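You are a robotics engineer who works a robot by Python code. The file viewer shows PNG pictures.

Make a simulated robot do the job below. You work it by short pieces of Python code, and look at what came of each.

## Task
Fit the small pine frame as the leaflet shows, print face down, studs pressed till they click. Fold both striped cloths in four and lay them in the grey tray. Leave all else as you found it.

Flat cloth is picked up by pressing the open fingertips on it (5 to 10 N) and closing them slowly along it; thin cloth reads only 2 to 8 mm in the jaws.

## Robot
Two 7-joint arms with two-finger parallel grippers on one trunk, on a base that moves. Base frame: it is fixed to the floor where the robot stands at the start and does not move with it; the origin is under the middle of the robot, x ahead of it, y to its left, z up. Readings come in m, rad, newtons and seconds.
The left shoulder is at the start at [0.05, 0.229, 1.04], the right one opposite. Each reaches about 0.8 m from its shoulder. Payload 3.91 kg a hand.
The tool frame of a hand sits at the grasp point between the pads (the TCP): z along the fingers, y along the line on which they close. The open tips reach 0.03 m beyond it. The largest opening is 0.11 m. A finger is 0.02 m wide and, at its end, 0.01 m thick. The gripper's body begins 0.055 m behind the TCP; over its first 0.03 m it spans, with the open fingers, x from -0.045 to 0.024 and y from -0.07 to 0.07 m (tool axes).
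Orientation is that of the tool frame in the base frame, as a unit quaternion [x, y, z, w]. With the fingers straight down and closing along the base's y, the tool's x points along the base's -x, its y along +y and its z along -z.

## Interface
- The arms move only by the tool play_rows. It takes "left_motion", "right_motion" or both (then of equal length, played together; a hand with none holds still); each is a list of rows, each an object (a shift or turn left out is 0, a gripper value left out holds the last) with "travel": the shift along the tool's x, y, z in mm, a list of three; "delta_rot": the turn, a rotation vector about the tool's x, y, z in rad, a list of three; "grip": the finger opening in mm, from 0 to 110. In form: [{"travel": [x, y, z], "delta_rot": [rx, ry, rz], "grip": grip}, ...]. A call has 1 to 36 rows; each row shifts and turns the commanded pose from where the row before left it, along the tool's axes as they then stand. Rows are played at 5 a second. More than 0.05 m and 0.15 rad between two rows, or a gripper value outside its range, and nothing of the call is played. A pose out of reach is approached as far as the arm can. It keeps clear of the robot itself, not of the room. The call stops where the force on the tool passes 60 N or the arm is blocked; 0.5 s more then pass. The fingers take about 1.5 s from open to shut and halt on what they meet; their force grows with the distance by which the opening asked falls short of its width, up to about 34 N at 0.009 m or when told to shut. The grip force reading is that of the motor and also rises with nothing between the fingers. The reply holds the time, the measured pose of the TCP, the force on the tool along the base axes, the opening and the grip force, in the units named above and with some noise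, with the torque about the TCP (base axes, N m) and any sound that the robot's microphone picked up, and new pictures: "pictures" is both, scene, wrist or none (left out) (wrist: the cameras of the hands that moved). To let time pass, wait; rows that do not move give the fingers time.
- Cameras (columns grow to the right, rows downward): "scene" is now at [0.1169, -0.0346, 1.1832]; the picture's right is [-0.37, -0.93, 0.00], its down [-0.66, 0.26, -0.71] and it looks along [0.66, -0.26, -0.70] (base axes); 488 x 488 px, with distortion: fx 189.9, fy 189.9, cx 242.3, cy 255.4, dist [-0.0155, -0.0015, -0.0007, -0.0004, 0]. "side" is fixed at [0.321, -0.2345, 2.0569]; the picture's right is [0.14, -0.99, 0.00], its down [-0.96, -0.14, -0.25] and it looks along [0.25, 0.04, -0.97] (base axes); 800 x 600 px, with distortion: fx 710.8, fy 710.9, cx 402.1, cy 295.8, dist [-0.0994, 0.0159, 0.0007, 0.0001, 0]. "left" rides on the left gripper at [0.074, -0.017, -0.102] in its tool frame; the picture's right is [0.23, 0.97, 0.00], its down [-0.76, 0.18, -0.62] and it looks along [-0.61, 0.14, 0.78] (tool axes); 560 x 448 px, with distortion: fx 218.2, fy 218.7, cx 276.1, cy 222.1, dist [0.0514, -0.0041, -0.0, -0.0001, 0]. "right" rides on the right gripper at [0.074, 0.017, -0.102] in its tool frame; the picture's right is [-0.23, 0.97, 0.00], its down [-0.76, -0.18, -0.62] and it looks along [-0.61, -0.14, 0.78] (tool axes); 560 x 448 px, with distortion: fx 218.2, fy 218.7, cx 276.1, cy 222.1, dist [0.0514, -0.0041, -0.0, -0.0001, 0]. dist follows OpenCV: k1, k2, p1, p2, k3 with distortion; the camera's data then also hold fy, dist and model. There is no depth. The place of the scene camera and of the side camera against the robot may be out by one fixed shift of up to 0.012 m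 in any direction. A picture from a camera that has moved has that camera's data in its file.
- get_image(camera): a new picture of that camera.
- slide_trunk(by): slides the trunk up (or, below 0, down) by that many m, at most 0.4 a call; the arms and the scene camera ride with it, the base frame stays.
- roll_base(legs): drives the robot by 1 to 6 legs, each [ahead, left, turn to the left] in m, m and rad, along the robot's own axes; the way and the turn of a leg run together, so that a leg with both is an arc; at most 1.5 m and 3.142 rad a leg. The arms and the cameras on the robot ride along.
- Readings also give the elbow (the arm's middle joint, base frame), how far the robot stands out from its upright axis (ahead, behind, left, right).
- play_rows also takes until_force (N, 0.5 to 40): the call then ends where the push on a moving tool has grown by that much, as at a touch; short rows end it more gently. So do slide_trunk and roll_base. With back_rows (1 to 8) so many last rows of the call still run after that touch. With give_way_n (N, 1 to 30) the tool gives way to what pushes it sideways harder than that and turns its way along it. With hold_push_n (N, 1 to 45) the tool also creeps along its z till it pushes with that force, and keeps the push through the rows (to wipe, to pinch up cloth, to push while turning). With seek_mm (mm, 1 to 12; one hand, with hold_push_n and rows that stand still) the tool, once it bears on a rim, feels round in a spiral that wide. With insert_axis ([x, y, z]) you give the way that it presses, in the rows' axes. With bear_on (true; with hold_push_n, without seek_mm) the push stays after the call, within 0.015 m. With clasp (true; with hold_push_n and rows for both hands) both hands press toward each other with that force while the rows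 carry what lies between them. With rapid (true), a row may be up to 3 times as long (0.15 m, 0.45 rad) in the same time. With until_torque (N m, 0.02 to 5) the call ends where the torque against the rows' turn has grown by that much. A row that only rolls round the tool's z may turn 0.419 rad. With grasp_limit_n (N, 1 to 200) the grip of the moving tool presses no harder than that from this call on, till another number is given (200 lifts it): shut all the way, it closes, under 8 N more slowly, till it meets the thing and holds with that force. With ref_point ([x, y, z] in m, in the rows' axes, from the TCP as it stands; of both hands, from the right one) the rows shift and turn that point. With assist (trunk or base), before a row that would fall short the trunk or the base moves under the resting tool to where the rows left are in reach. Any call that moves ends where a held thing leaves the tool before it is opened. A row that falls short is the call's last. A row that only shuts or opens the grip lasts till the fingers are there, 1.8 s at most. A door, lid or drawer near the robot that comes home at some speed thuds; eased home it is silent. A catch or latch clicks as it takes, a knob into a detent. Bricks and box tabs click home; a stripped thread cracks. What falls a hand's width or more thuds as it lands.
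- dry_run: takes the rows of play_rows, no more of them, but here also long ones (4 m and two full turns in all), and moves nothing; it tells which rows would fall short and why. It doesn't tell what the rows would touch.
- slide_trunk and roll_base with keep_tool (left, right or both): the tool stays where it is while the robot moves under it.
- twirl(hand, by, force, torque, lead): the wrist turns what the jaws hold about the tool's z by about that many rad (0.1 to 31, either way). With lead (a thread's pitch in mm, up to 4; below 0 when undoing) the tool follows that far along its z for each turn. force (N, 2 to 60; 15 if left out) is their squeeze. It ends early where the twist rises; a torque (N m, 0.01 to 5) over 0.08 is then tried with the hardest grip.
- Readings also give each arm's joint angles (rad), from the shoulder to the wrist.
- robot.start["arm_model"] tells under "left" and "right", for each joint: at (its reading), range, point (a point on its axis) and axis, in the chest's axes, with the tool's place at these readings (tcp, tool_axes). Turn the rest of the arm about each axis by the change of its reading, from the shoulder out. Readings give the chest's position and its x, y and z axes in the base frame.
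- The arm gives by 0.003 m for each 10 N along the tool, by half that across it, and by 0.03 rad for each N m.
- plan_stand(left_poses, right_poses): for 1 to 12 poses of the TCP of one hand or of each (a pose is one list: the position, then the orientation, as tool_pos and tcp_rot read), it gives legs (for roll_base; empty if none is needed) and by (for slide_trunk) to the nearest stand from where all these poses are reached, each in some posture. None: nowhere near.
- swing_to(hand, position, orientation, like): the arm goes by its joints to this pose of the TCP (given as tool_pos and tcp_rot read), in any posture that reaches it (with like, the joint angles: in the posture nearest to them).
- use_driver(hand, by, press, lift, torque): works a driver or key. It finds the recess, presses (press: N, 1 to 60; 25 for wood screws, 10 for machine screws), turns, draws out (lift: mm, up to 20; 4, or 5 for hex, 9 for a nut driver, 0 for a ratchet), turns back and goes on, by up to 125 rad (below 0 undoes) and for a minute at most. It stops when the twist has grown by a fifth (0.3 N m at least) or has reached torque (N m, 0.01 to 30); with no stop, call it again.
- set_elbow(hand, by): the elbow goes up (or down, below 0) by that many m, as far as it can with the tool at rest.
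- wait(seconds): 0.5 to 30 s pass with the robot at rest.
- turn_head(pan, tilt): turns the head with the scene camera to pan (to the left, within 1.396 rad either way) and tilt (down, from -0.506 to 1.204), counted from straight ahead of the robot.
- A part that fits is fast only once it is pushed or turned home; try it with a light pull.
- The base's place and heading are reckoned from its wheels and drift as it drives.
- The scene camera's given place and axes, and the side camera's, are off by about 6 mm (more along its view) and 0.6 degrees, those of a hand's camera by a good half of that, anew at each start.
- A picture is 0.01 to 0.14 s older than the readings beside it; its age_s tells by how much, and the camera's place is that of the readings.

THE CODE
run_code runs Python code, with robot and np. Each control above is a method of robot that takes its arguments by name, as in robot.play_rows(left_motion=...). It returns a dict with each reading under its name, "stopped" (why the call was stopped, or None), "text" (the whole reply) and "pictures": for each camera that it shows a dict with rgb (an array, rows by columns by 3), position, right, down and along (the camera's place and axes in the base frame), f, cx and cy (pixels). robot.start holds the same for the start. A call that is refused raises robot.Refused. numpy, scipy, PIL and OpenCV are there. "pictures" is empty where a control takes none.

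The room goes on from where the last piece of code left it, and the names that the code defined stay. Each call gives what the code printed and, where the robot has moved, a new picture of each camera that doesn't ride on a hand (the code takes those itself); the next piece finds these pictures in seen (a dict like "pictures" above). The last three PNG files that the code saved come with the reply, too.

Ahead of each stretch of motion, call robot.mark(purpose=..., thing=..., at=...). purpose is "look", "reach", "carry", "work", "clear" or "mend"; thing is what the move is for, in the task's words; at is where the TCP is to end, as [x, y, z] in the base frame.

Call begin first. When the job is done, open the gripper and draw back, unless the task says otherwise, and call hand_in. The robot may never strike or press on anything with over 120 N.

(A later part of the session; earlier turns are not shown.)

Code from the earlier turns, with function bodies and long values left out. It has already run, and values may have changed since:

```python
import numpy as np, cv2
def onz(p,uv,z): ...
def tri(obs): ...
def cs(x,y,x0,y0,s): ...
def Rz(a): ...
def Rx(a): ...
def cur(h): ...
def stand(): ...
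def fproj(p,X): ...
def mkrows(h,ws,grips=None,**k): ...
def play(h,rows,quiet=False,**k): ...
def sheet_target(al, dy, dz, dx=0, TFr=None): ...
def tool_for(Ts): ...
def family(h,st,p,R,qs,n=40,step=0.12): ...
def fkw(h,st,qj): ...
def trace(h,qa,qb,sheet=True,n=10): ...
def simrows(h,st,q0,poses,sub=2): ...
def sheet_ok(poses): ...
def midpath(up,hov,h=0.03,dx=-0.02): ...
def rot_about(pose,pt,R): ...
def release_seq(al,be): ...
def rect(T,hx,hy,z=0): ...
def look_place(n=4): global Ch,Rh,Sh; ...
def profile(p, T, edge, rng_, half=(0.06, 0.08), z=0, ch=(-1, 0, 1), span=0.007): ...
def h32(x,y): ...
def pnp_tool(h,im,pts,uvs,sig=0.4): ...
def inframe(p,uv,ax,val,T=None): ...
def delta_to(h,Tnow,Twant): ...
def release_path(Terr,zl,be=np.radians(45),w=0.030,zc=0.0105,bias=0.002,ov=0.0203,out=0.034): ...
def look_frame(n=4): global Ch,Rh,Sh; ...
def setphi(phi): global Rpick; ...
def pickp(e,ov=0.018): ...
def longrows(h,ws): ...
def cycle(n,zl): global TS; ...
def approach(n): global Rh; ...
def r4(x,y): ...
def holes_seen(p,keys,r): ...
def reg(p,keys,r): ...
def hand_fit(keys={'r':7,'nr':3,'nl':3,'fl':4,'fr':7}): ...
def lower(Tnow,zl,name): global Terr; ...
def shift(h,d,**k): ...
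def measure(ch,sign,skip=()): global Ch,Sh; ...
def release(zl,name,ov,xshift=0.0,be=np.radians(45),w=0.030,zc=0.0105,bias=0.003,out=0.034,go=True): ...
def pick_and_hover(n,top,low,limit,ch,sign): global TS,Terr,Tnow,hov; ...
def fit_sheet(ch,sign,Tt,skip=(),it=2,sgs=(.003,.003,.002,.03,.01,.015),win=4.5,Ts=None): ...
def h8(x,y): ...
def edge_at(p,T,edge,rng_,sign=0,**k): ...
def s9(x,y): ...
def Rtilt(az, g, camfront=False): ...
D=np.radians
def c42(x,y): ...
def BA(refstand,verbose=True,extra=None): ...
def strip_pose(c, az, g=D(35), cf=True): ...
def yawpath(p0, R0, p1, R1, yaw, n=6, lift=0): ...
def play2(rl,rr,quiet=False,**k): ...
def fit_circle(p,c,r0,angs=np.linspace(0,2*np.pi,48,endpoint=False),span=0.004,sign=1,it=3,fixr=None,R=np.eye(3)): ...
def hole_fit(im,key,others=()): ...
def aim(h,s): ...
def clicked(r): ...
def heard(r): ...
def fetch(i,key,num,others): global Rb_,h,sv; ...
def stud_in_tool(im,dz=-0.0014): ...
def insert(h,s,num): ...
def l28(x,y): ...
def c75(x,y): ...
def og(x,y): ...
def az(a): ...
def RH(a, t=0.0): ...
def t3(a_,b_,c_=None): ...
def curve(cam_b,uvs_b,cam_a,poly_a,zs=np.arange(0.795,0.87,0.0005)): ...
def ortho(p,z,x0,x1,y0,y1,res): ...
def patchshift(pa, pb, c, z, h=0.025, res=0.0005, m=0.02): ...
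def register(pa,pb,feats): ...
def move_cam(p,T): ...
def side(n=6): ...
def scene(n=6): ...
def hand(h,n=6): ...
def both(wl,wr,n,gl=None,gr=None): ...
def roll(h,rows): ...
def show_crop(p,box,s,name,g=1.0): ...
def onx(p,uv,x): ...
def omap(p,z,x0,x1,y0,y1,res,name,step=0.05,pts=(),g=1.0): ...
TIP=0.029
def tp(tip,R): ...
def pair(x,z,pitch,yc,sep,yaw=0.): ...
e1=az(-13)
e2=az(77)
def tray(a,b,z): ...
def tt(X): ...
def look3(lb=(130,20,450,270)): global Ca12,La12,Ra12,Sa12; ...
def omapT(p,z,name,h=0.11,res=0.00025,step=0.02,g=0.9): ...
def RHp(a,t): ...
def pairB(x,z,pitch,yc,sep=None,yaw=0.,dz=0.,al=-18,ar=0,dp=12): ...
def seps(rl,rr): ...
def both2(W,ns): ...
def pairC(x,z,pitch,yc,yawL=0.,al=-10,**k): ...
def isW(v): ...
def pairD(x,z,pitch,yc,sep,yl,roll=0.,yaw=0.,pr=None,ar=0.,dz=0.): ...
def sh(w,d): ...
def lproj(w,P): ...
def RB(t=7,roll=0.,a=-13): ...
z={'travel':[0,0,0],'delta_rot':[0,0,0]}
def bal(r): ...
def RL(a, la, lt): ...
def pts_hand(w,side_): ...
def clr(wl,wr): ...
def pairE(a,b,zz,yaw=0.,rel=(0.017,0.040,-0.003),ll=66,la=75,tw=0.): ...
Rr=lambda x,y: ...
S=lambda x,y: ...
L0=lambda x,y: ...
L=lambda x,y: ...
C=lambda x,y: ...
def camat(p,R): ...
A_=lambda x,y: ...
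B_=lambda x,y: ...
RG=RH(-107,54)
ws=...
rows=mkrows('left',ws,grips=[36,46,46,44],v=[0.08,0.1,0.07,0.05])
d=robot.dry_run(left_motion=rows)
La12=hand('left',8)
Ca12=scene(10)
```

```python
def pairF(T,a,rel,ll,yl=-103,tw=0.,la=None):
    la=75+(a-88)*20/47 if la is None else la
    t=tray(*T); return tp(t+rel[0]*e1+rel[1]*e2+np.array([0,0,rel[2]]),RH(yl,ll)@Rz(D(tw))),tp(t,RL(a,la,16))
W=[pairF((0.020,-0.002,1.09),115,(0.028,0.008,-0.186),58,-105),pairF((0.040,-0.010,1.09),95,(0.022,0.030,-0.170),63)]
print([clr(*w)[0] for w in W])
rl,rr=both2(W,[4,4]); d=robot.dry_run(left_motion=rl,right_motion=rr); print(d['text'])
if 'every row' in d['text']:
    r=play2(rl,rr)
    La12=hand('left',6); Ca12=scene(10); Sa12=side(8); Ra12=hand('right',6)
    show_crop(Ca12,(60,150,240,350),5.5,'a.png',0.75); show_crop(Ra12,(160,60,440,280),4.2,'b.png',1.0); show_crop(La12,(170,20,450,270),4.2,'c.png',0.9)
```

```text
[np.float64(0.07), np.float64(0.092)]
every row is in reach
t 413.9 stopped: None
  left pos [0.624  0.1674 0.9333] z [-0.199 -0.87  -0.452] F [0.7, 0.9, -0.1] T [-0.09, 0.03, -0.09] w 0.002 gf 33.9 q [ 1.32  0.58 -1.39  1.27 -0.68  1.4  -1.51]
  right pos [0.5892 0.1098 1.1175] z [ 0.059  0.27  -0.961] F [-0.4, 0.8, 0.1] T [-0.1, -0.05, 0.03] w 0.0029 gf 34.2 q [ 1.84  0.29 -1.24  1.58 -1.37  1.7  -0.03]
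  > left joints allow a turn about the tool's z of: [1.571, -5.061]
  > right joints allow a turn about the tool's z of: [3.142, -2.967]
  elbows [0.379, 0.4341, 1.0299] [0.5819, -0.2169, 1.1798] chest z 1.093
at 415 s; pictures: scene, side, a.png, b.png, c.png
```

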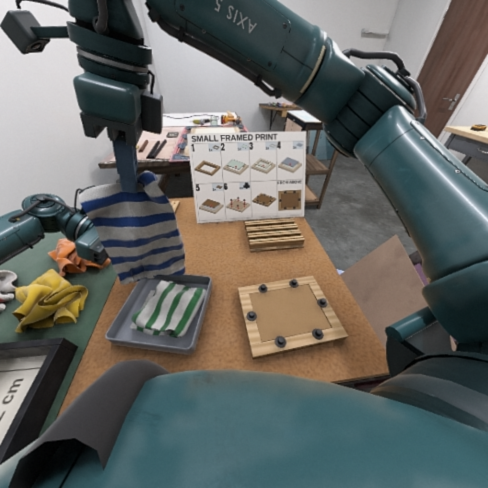

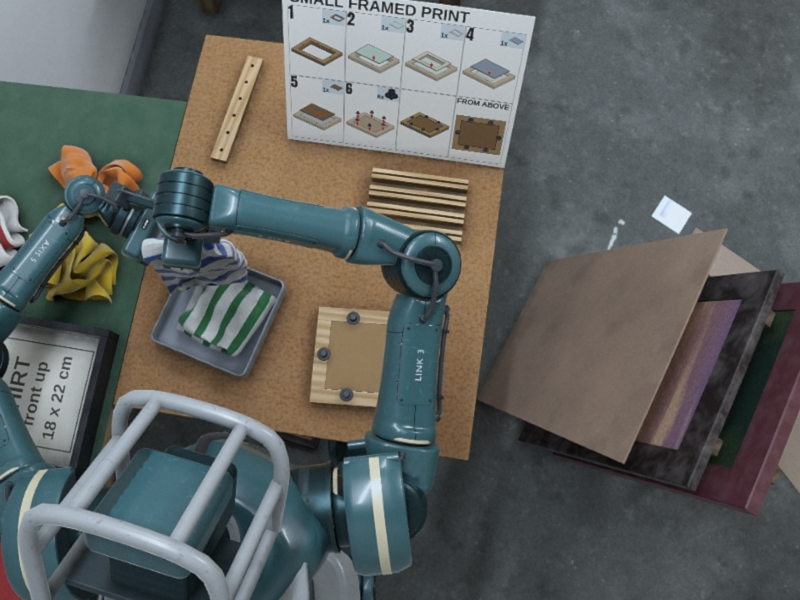

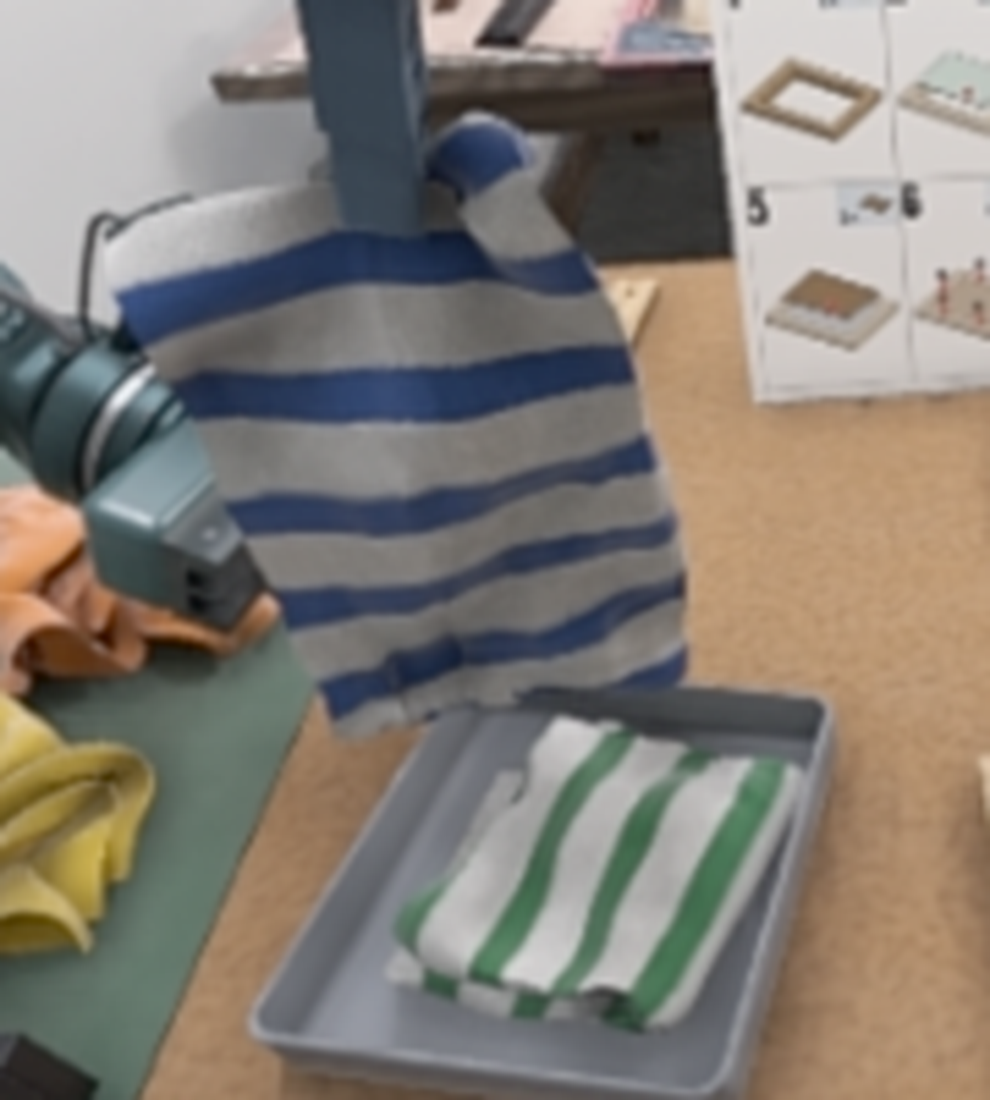

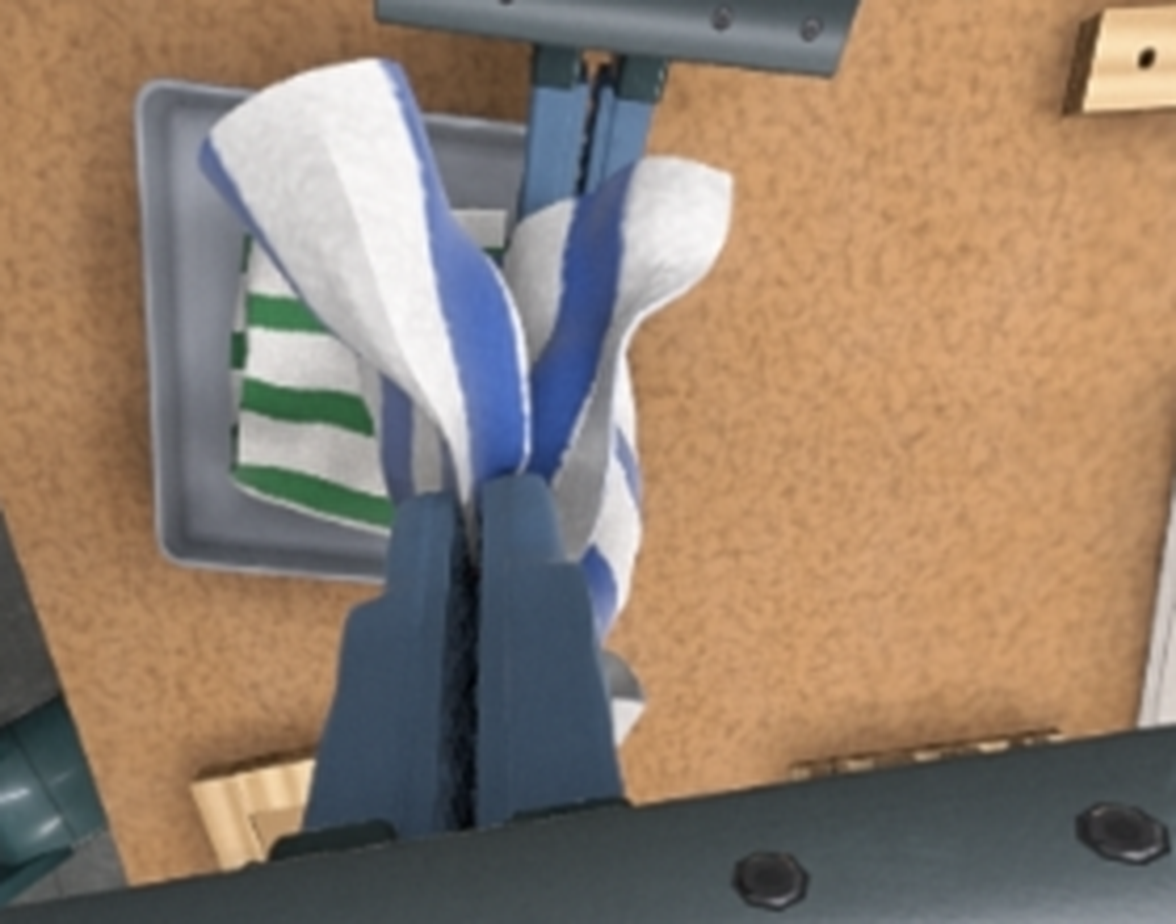

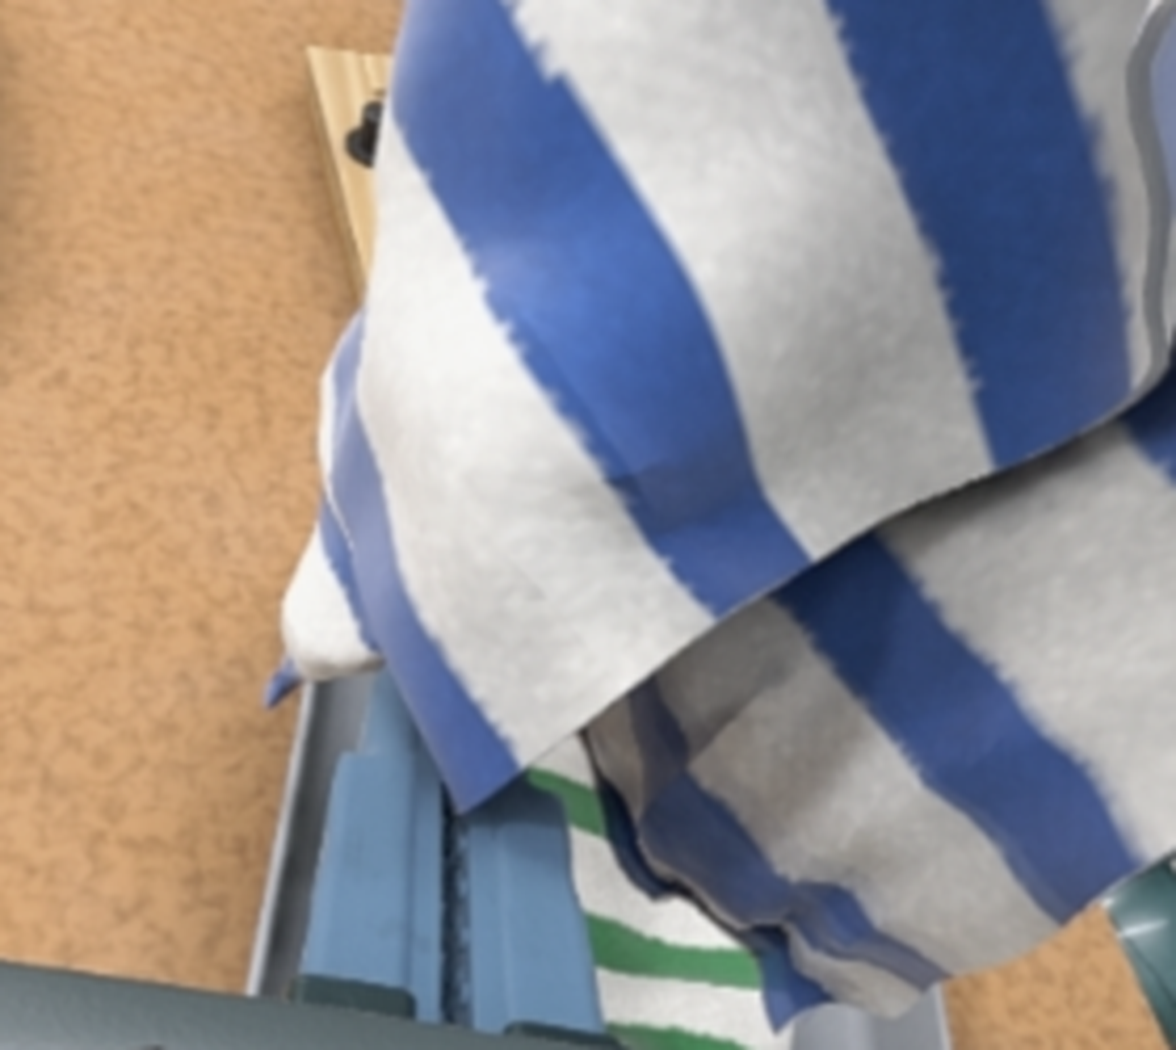

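```python
La12=hand('left',6); Ca12=scene(10); Sa12=side(8)
L=lambda x,y:(La12,cs(x,y,170,20,4.2)); C=lambda x,y:(Ca12,cs(x,y,60,150,5.5))
for nm,obs in (('AB6',[L(930,980),C(325,703)]),('AB5b',[L(1145,860),C(275,592)]),('AB5a',[L(1065,922),C(290,628)]),('7tip',[L(270,705),C(686,660)]),('AB6 kink',[L(810,885),C(392,668)]),('AB6 kink2',[L(690,765),C(463,645)])):
    X,e=tri(obs); print(nm,tt(X),e)
show_crop(Sa12,(140,220,280,320),8,'a.png',0.8)
p,R=cur('left'); print(tt(p+TIP*R[:,2]))
```

```text
AB6 [-0.0131  0.0546  0.9322] [np.float64(1.7), np.float64(1.7)]
AB5b [-0.0028  0.0567  0.9777] [np.float64(1.9), np.float64(1.9)]
AB5a [-0.0061  0.0572  0.9634] [np.float64(2.4), np.float64(2.4)]
7tip [ 0.095  -0.0251  0.8439] [np.float64(1.3), np.float64(1.3)]
AB6 kink [0.0048 0.041  0.931 ] [np.float64(2.9), np.float64(2.9)]
AB6 kink2 [0.0215 0.0219 0.9276] [np.float64(2.0), np.float64(2.0)]
[0.0612 0.0205 0.9202]
at 415 s; pictures: a.png
```

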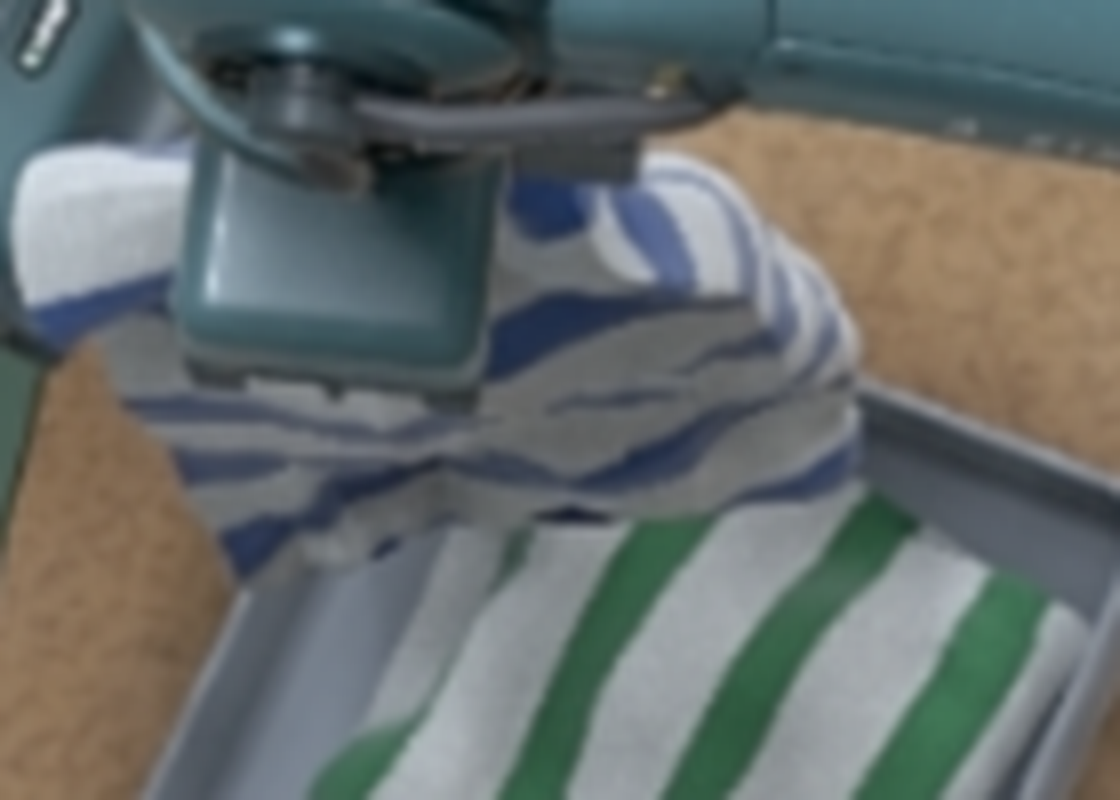

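```python
W=[pairF((0.045,-0.012,1.09),70,(0.014,0.040,-0.163),66,-113,la=68)]
print([clr(*w)[0] for w in W])
rl,rr=both2(W,[6]); d=robot.dry_run(left_motion=rl,right_motion=rr); print(d['text'])
if 'every row' in d['text']:
    r=play2(rl,rr)
    La12=hand('left',6); Ca12=scene(10); Sa12=side(8); Ra12=hand('right',6); La12=hand('left',6)
    show_crop(Ca12,(60,150,240,350),5.5,'a.png',0.75); show_crop(Sa12,(140,220,280,320),8,'b.png',0.8); show_crop(La12,(170,20,450,270),4.2,'c.png',0.9)
```

```text
[np.float64(0.111)]
every row is in reach
t 416.2 stopped: None
  left pos [0.6282 0.173  0.9384] z [-0.352 -0.842 -0.409] F [0.3, 1.2, -0.5] T [-0.14, 0.03, 0.07] w 0.002 gf 34.4 q [ 1.34  0.46 -1.38  1.05 -0.65  1.64 -1.63]
  right pos [0.5917 0.1063 1.118 ] z [ 0.102  0.255 -0.962] F [-0.5, 1.0, -0.5] T [-0.09, -0.07, 0.03] w 0.0029 gf 34.0 q [ 1.87  0.3  -1.27  1.6  -1.38  1.68  0.41]
  > left joints allow a turn about the tool's z of: [1.396, -5.061]
  > right joints allow a turn about the tool's z of: [2.618, -3.316]
  elbows [0.4037, 0.406, 1.03] [0.579, -0.2211, 1.1879] chest z 1.093
at 416 s; pictures: scene, side, a.png, b.png, c.png
```

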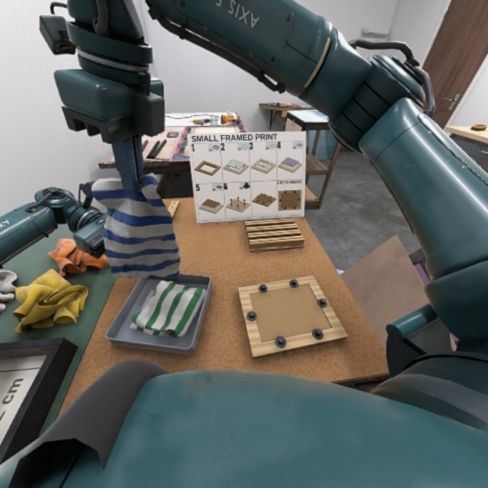

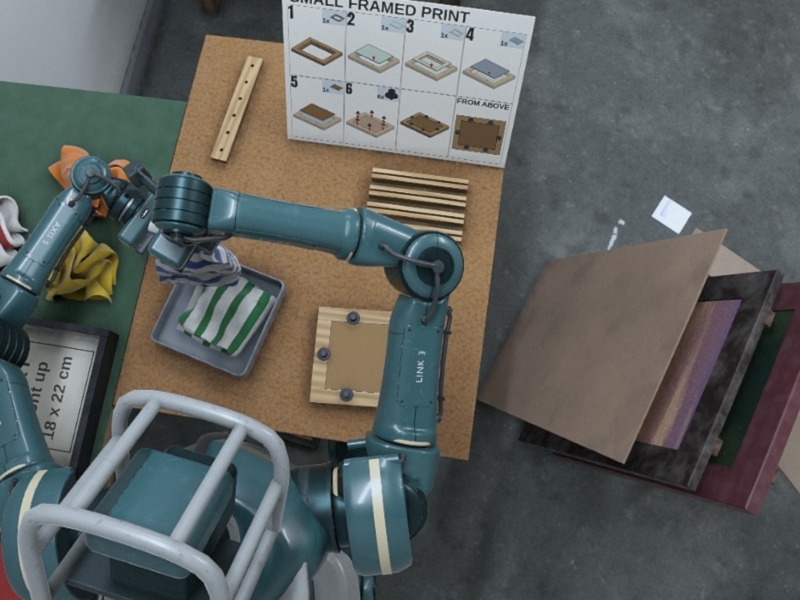

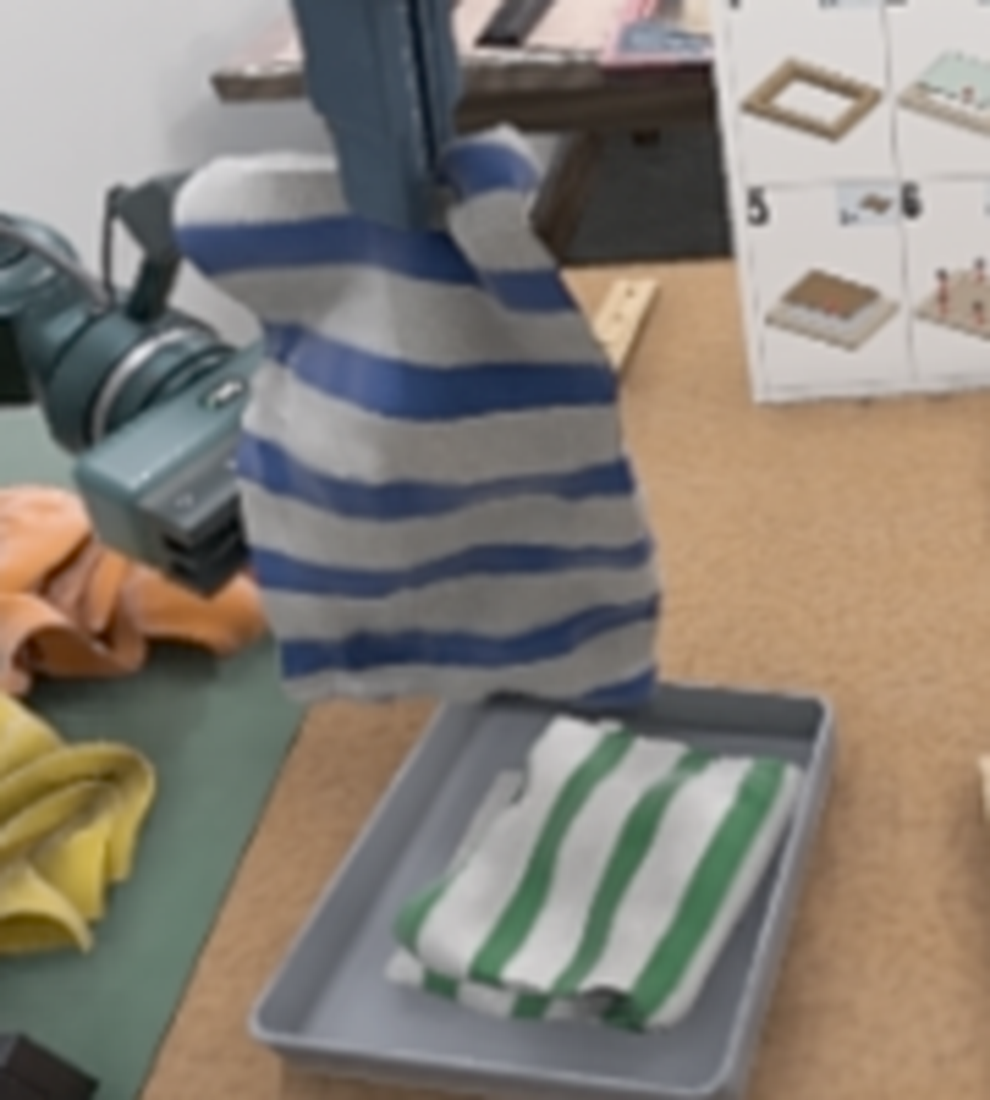

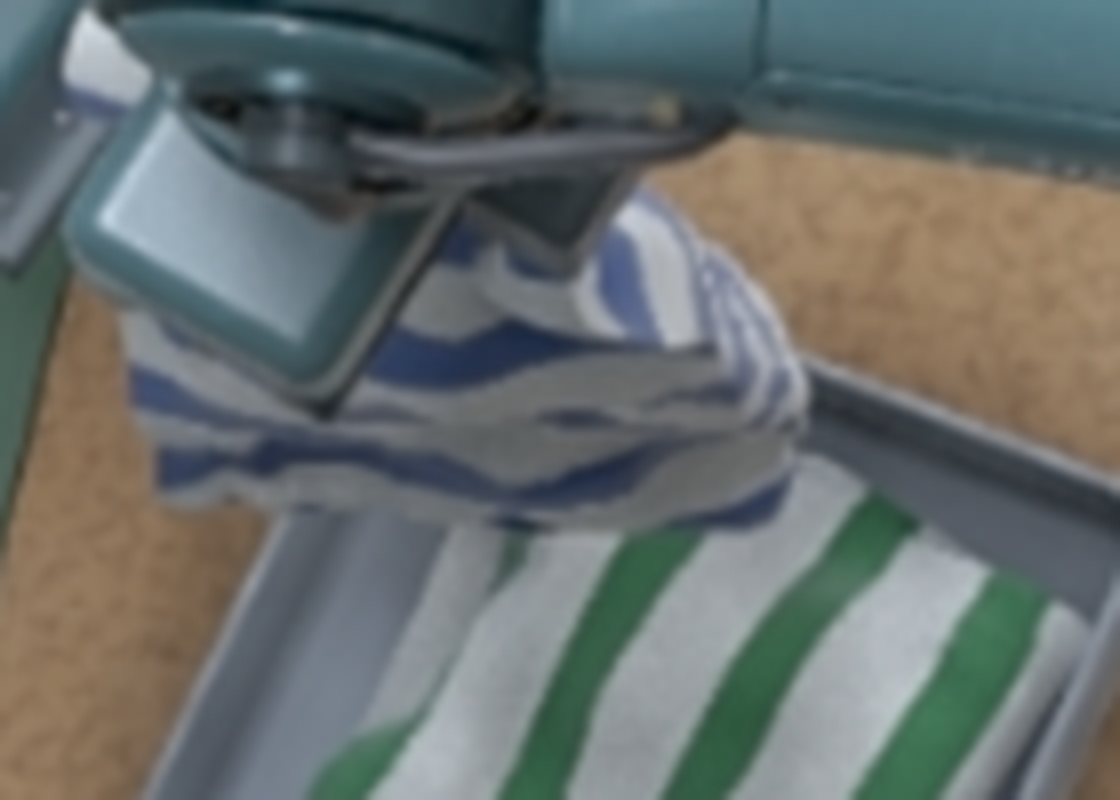

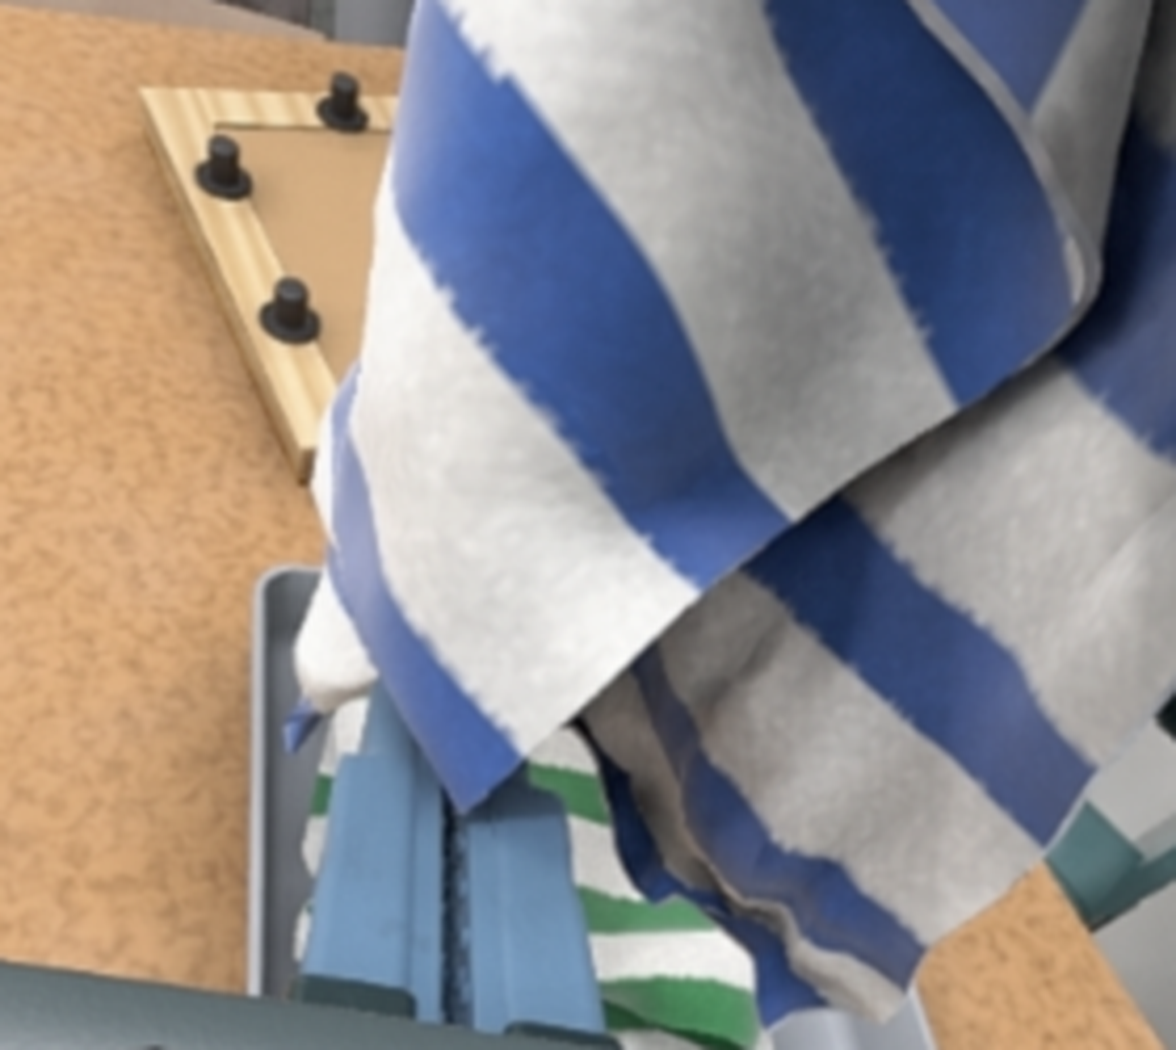

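```python
L=lambda x,y:(La12,cs(x,y,170,20,4.2)); C=lambda x,y:(Ca12,cs(x,y,60,150,5.5)); S=lambda x,y:(Sa12,cs(x,y,140,220,8))
for nm,obs in (('AB6b',[L(925,950),C(280,645),S(158,455)]),('AB6a',[L(908,988),C(283,678),S(158,487)]),('AB5b',[L(1097,770),C(250,548)]),('AB5a',[L(1047,850),C(256,588)]),('fold7',[C(645,695),S(780,505)]),('fold6',[C(658,605),S(797,420)]),('fold5',[C(650,548),S(765,410)]),('fold4',[C(632,475),S(738,390)]),('fold3',[C(614,385),S(712,345)]),('6 mid',[C(505,650),S(515,497)])):
    X,e=tri(obs); print(nm,tt(X),e)
print('7tip',[tt(onz(*L(290,745),zz)).tolist() for zz in (0.91,0.89,0.87)])
p,R=cur('left'); print(tt(p+TIP*R[:,2]), 'edge in jaws',tt(p-0.005*R[:,2]))
```

```text
AB6b [-0.0011  0.0714  0.9459] [np.float64(2.4), np.float64(1.8), np.float64(1.8)]
AB6a [-0.0061  0.0732  0.9341] [np.float64(2.4), np.float64(1.5), np.float64(1.6)]
AB5b [0.0085 0.0683 0.986 ] [np.float64(1.7), np.float64(1.7)]
AB5a [0.0029 0.0702 0.9724] [np.float64(1.9), np.float64(1.9)]
fold7 [ 0.0474 -0.0302  0.875 ] [np.float64(1.4), np.float64(1.4)]
fold6 [ 0.0579 -0.0419  0.9208] [np.float64(0.2), np.float64(0.2)]
fold5 [ 0.0506 -0.0492  0.9598] [np.float64(1.1), np.float64(1.1)]
fold4 [ 0.0448 -0.0553  0.9995] [np.float64(0.5), np.float64(0.5)]
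fold3 [ 0.0441 -0.0594  1.0365] [np.float64(0.2), np.float64(0.2)]
6 mid [0.0198 0.0018 0.9309] [np.float64(0.4), np.float64(0.4)]
7tip [[0.0831, 0.021, 0.91], [0.082, 0.008, 0.89], [0.0809, -0.0049, 0.87]]
[0.0595 0.0267 0.9265] edge in jaws [0.0647 0.0572 0.9404]
at 416 s; pictures: none, as the robot has not moved
```

```python
def pairG(T,a,Lt,ll,yl,tw,la=72):
    return tp(tray(*Lt),RH(yl,ll)@Rz(D(tw))),tp(tray(*T),RL(a,la,16))
W=[pairG((0.082,-0.022,1.072),68,(0.066,0.018,0.908),65,-112,5,68),
   pairG((0.080,-0.022,1.042),68,(0.064,0.019,0.880),62,-110,14,68),
   pairG((0.062,-0.020,1.025),71,(0.054,0.021,0.868),58,-106,24),
   pairG((0.034,-0.017,1.012),75,(0.037,0.023,0.858),55,-101,33),
   pairG((0.004,-0.014,0.995),80,(0.018,0.025,0.851),52,-97,40),
   pairG((-0.024,-0.011,0.971),83,(0.005,0.027,0.846),50,-94,45),
   pairG((-0.038,-0.010,0.945),85,(0.000,0.028,0.844),50,-92,45,75)]
print([clr(*w)[0] for w in W]); print([round(pts_hand(w[0],'left')[:,2].min(),3) for w in W])
rl,rr=both2(W,[4,3,3,3,3,3,3]); d=robot.dry_run(left_motion=rl,right_motion=rr); print(d['text'])
if 'every row' in d['text']:
    robot.mark(purpose='work',thing='blue striped cloth',at=[float(v) for v in W[-1][1][0]])
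    r=play2(rl,rr)
    La12=hand('left',6); Ca12=scene(10); Sa12=side(8); Ra12=hand('right',6)
    show_crop(Ca12,(80,220,230,365),7.5,'a.png',0.75); show_crop(Ra12,(160,40,480,280),3.8,'b.png',1.0); show_crop(La12,(100,20,460,280),3.3,'c.png',0.9)
```

```text
[np.float64(0.103), np.float64(0.093), np.float64(0.083), np.float64(0.075), np.float64(0.066), np.float64(0.063), np.float64(0.068)]
[np.float64(0.897), np.float64(0.866), np.float64(0.854), np.float64(0.844), np.float64(0.837), np.float64(0.832), np.float64(0.83)]
every row is in reach
t 421.1 stopped: None
  left pos [0.5613 0.1865 0.8627] z [-0.032 -0.766 -0.643] F [0.9, 0.7, 0.3] T [-0.02, 0.11, -0.07] w 0.002 gf 34.0 q [ 1.18  0.84 -1.38  1.7  -1.02  1.11 -2.04]
  right pos [0.5132 0.1267 0.9727] z [ 0.078  0.27  -0.96 ] F [-0.8, 0.5, 0.3] T [-0.07, -0.07, -0.03] w 0.0029 gf 34.6 q [ 1.66  0.27 -1.45  1.96 -1.61  1.45  0.48]
  > left joints allow a turn about the tool's z of: [1.047, -5.76]
  > right joints allow a turn about the tool's z of: [2.443, -3.316]
  elbows [0.308, 0.4819, 1.0109] [0.5921, -0.208, 1.122] chest z 1.0917
at 421 s; pictures: scene, side, a.png, b.png, c.png
```

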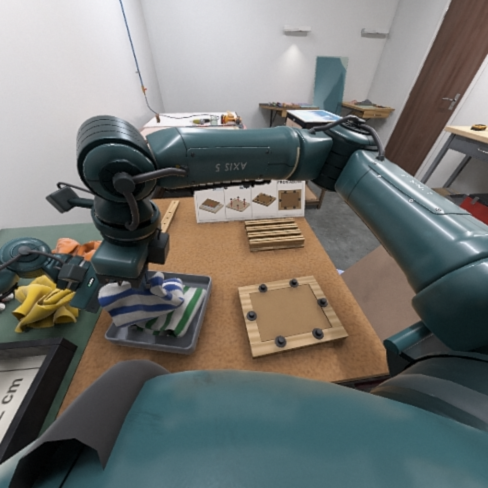

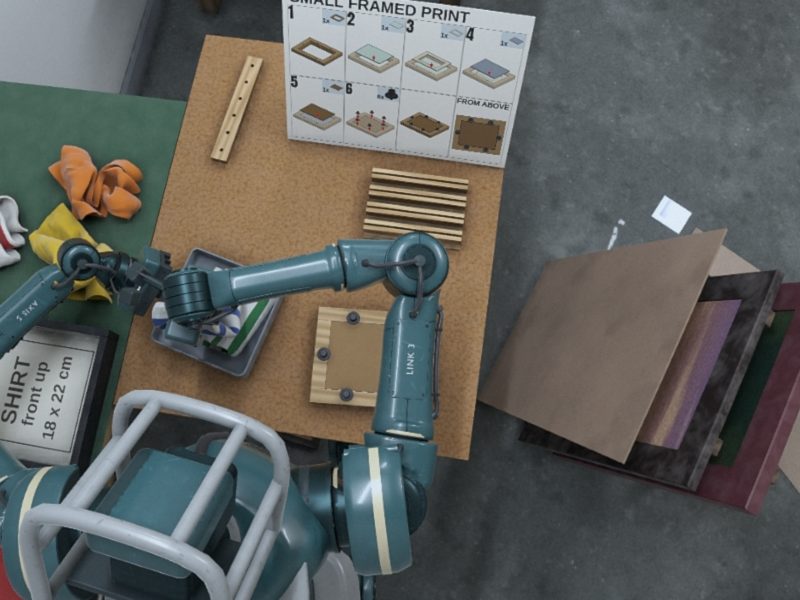

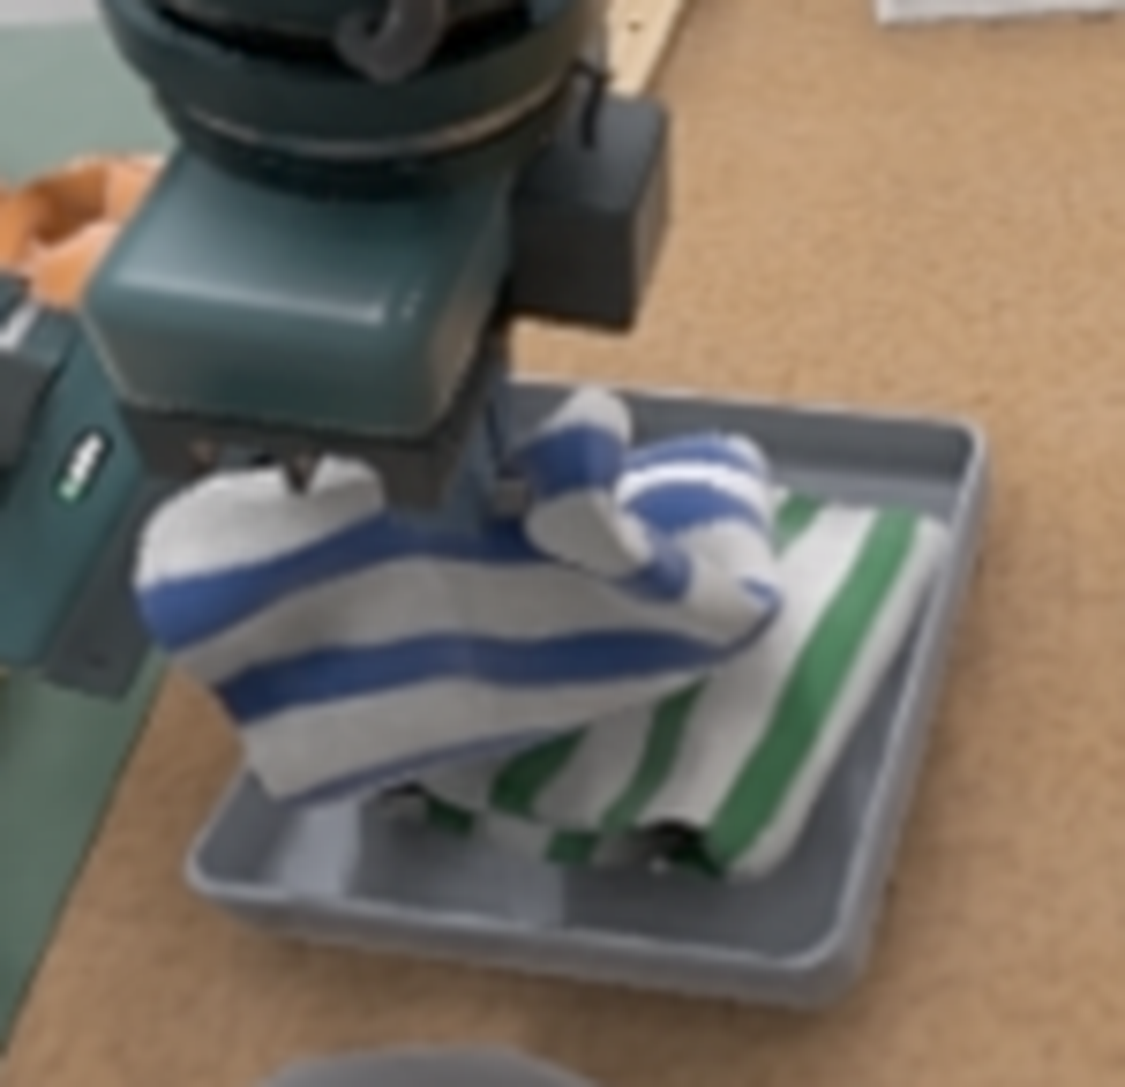

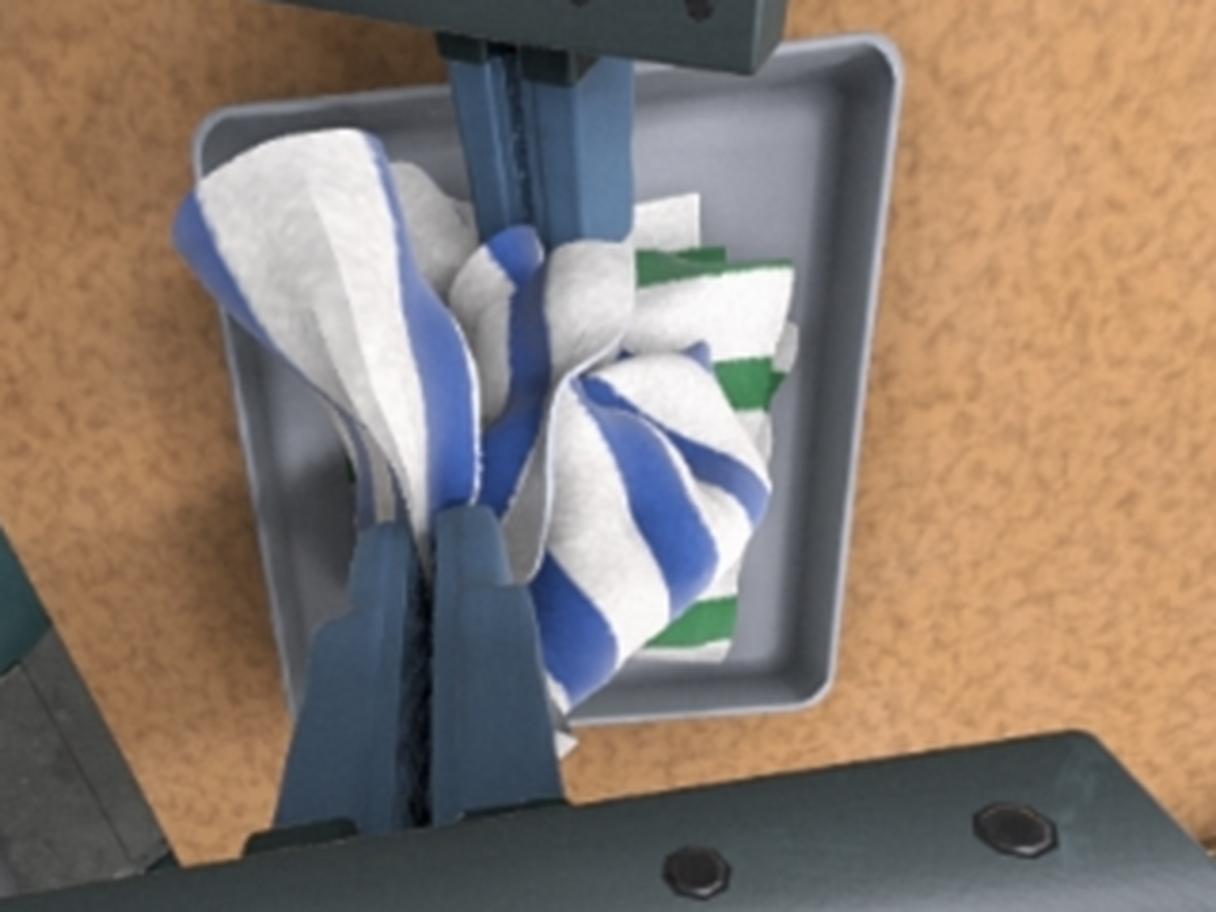

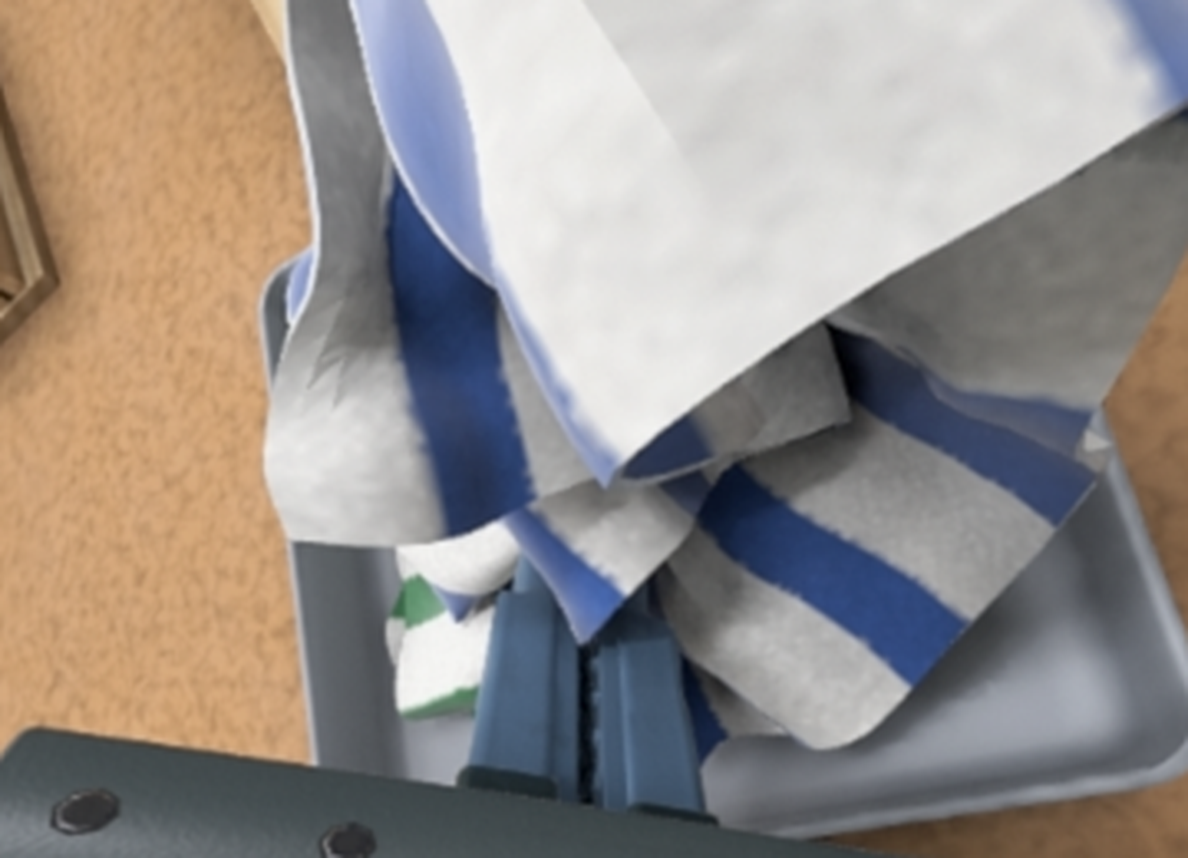

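```python
La=hand('left');Ra=hand('right');Ca=scene();Sa=side()
show_crop(La,(0,0,560,448),2,'a.png',0.8)
show_crop(Ra,(0,0,560,448),2,'b.png',0.8)
print(fproj(Ca,[tray(0,0,0.83)]),fproj(Sa,[tray(0,0,0.83)]))
u,v=fproj(Ca,[tray(0,0,0.86)])[0]
show_crop(Ca,(int(u-90),int(v-90),int(u+90),int(v+90)),6,'c.png',0.8)
print(stand(), cur('left'),cur('right'))
```

```text
[[162.4613 302.2525]] [[215.533 307.292]]
(0.1757, -0.0161, np.float64(0.2629278790650391), 1.0917) (array([0.5613, 0.1865, 0.8627]), array([[-0.7244, -0.6887, -0.0315],
       [-0.4255,  0.4826, -0.7655],
       [ 0.5424, -0.5411, -0.6426]])) (array([0.5132, 0.1267, 0.9727]), array([[ 0.0789,  0.9938,  0.078 ],
       [ 0.958 , -0.0972,  0.2697],
       [ 0.2756,  0.0534, -0.9598]]))
at 421 s; pictures: a.png, b.png, c.png
```

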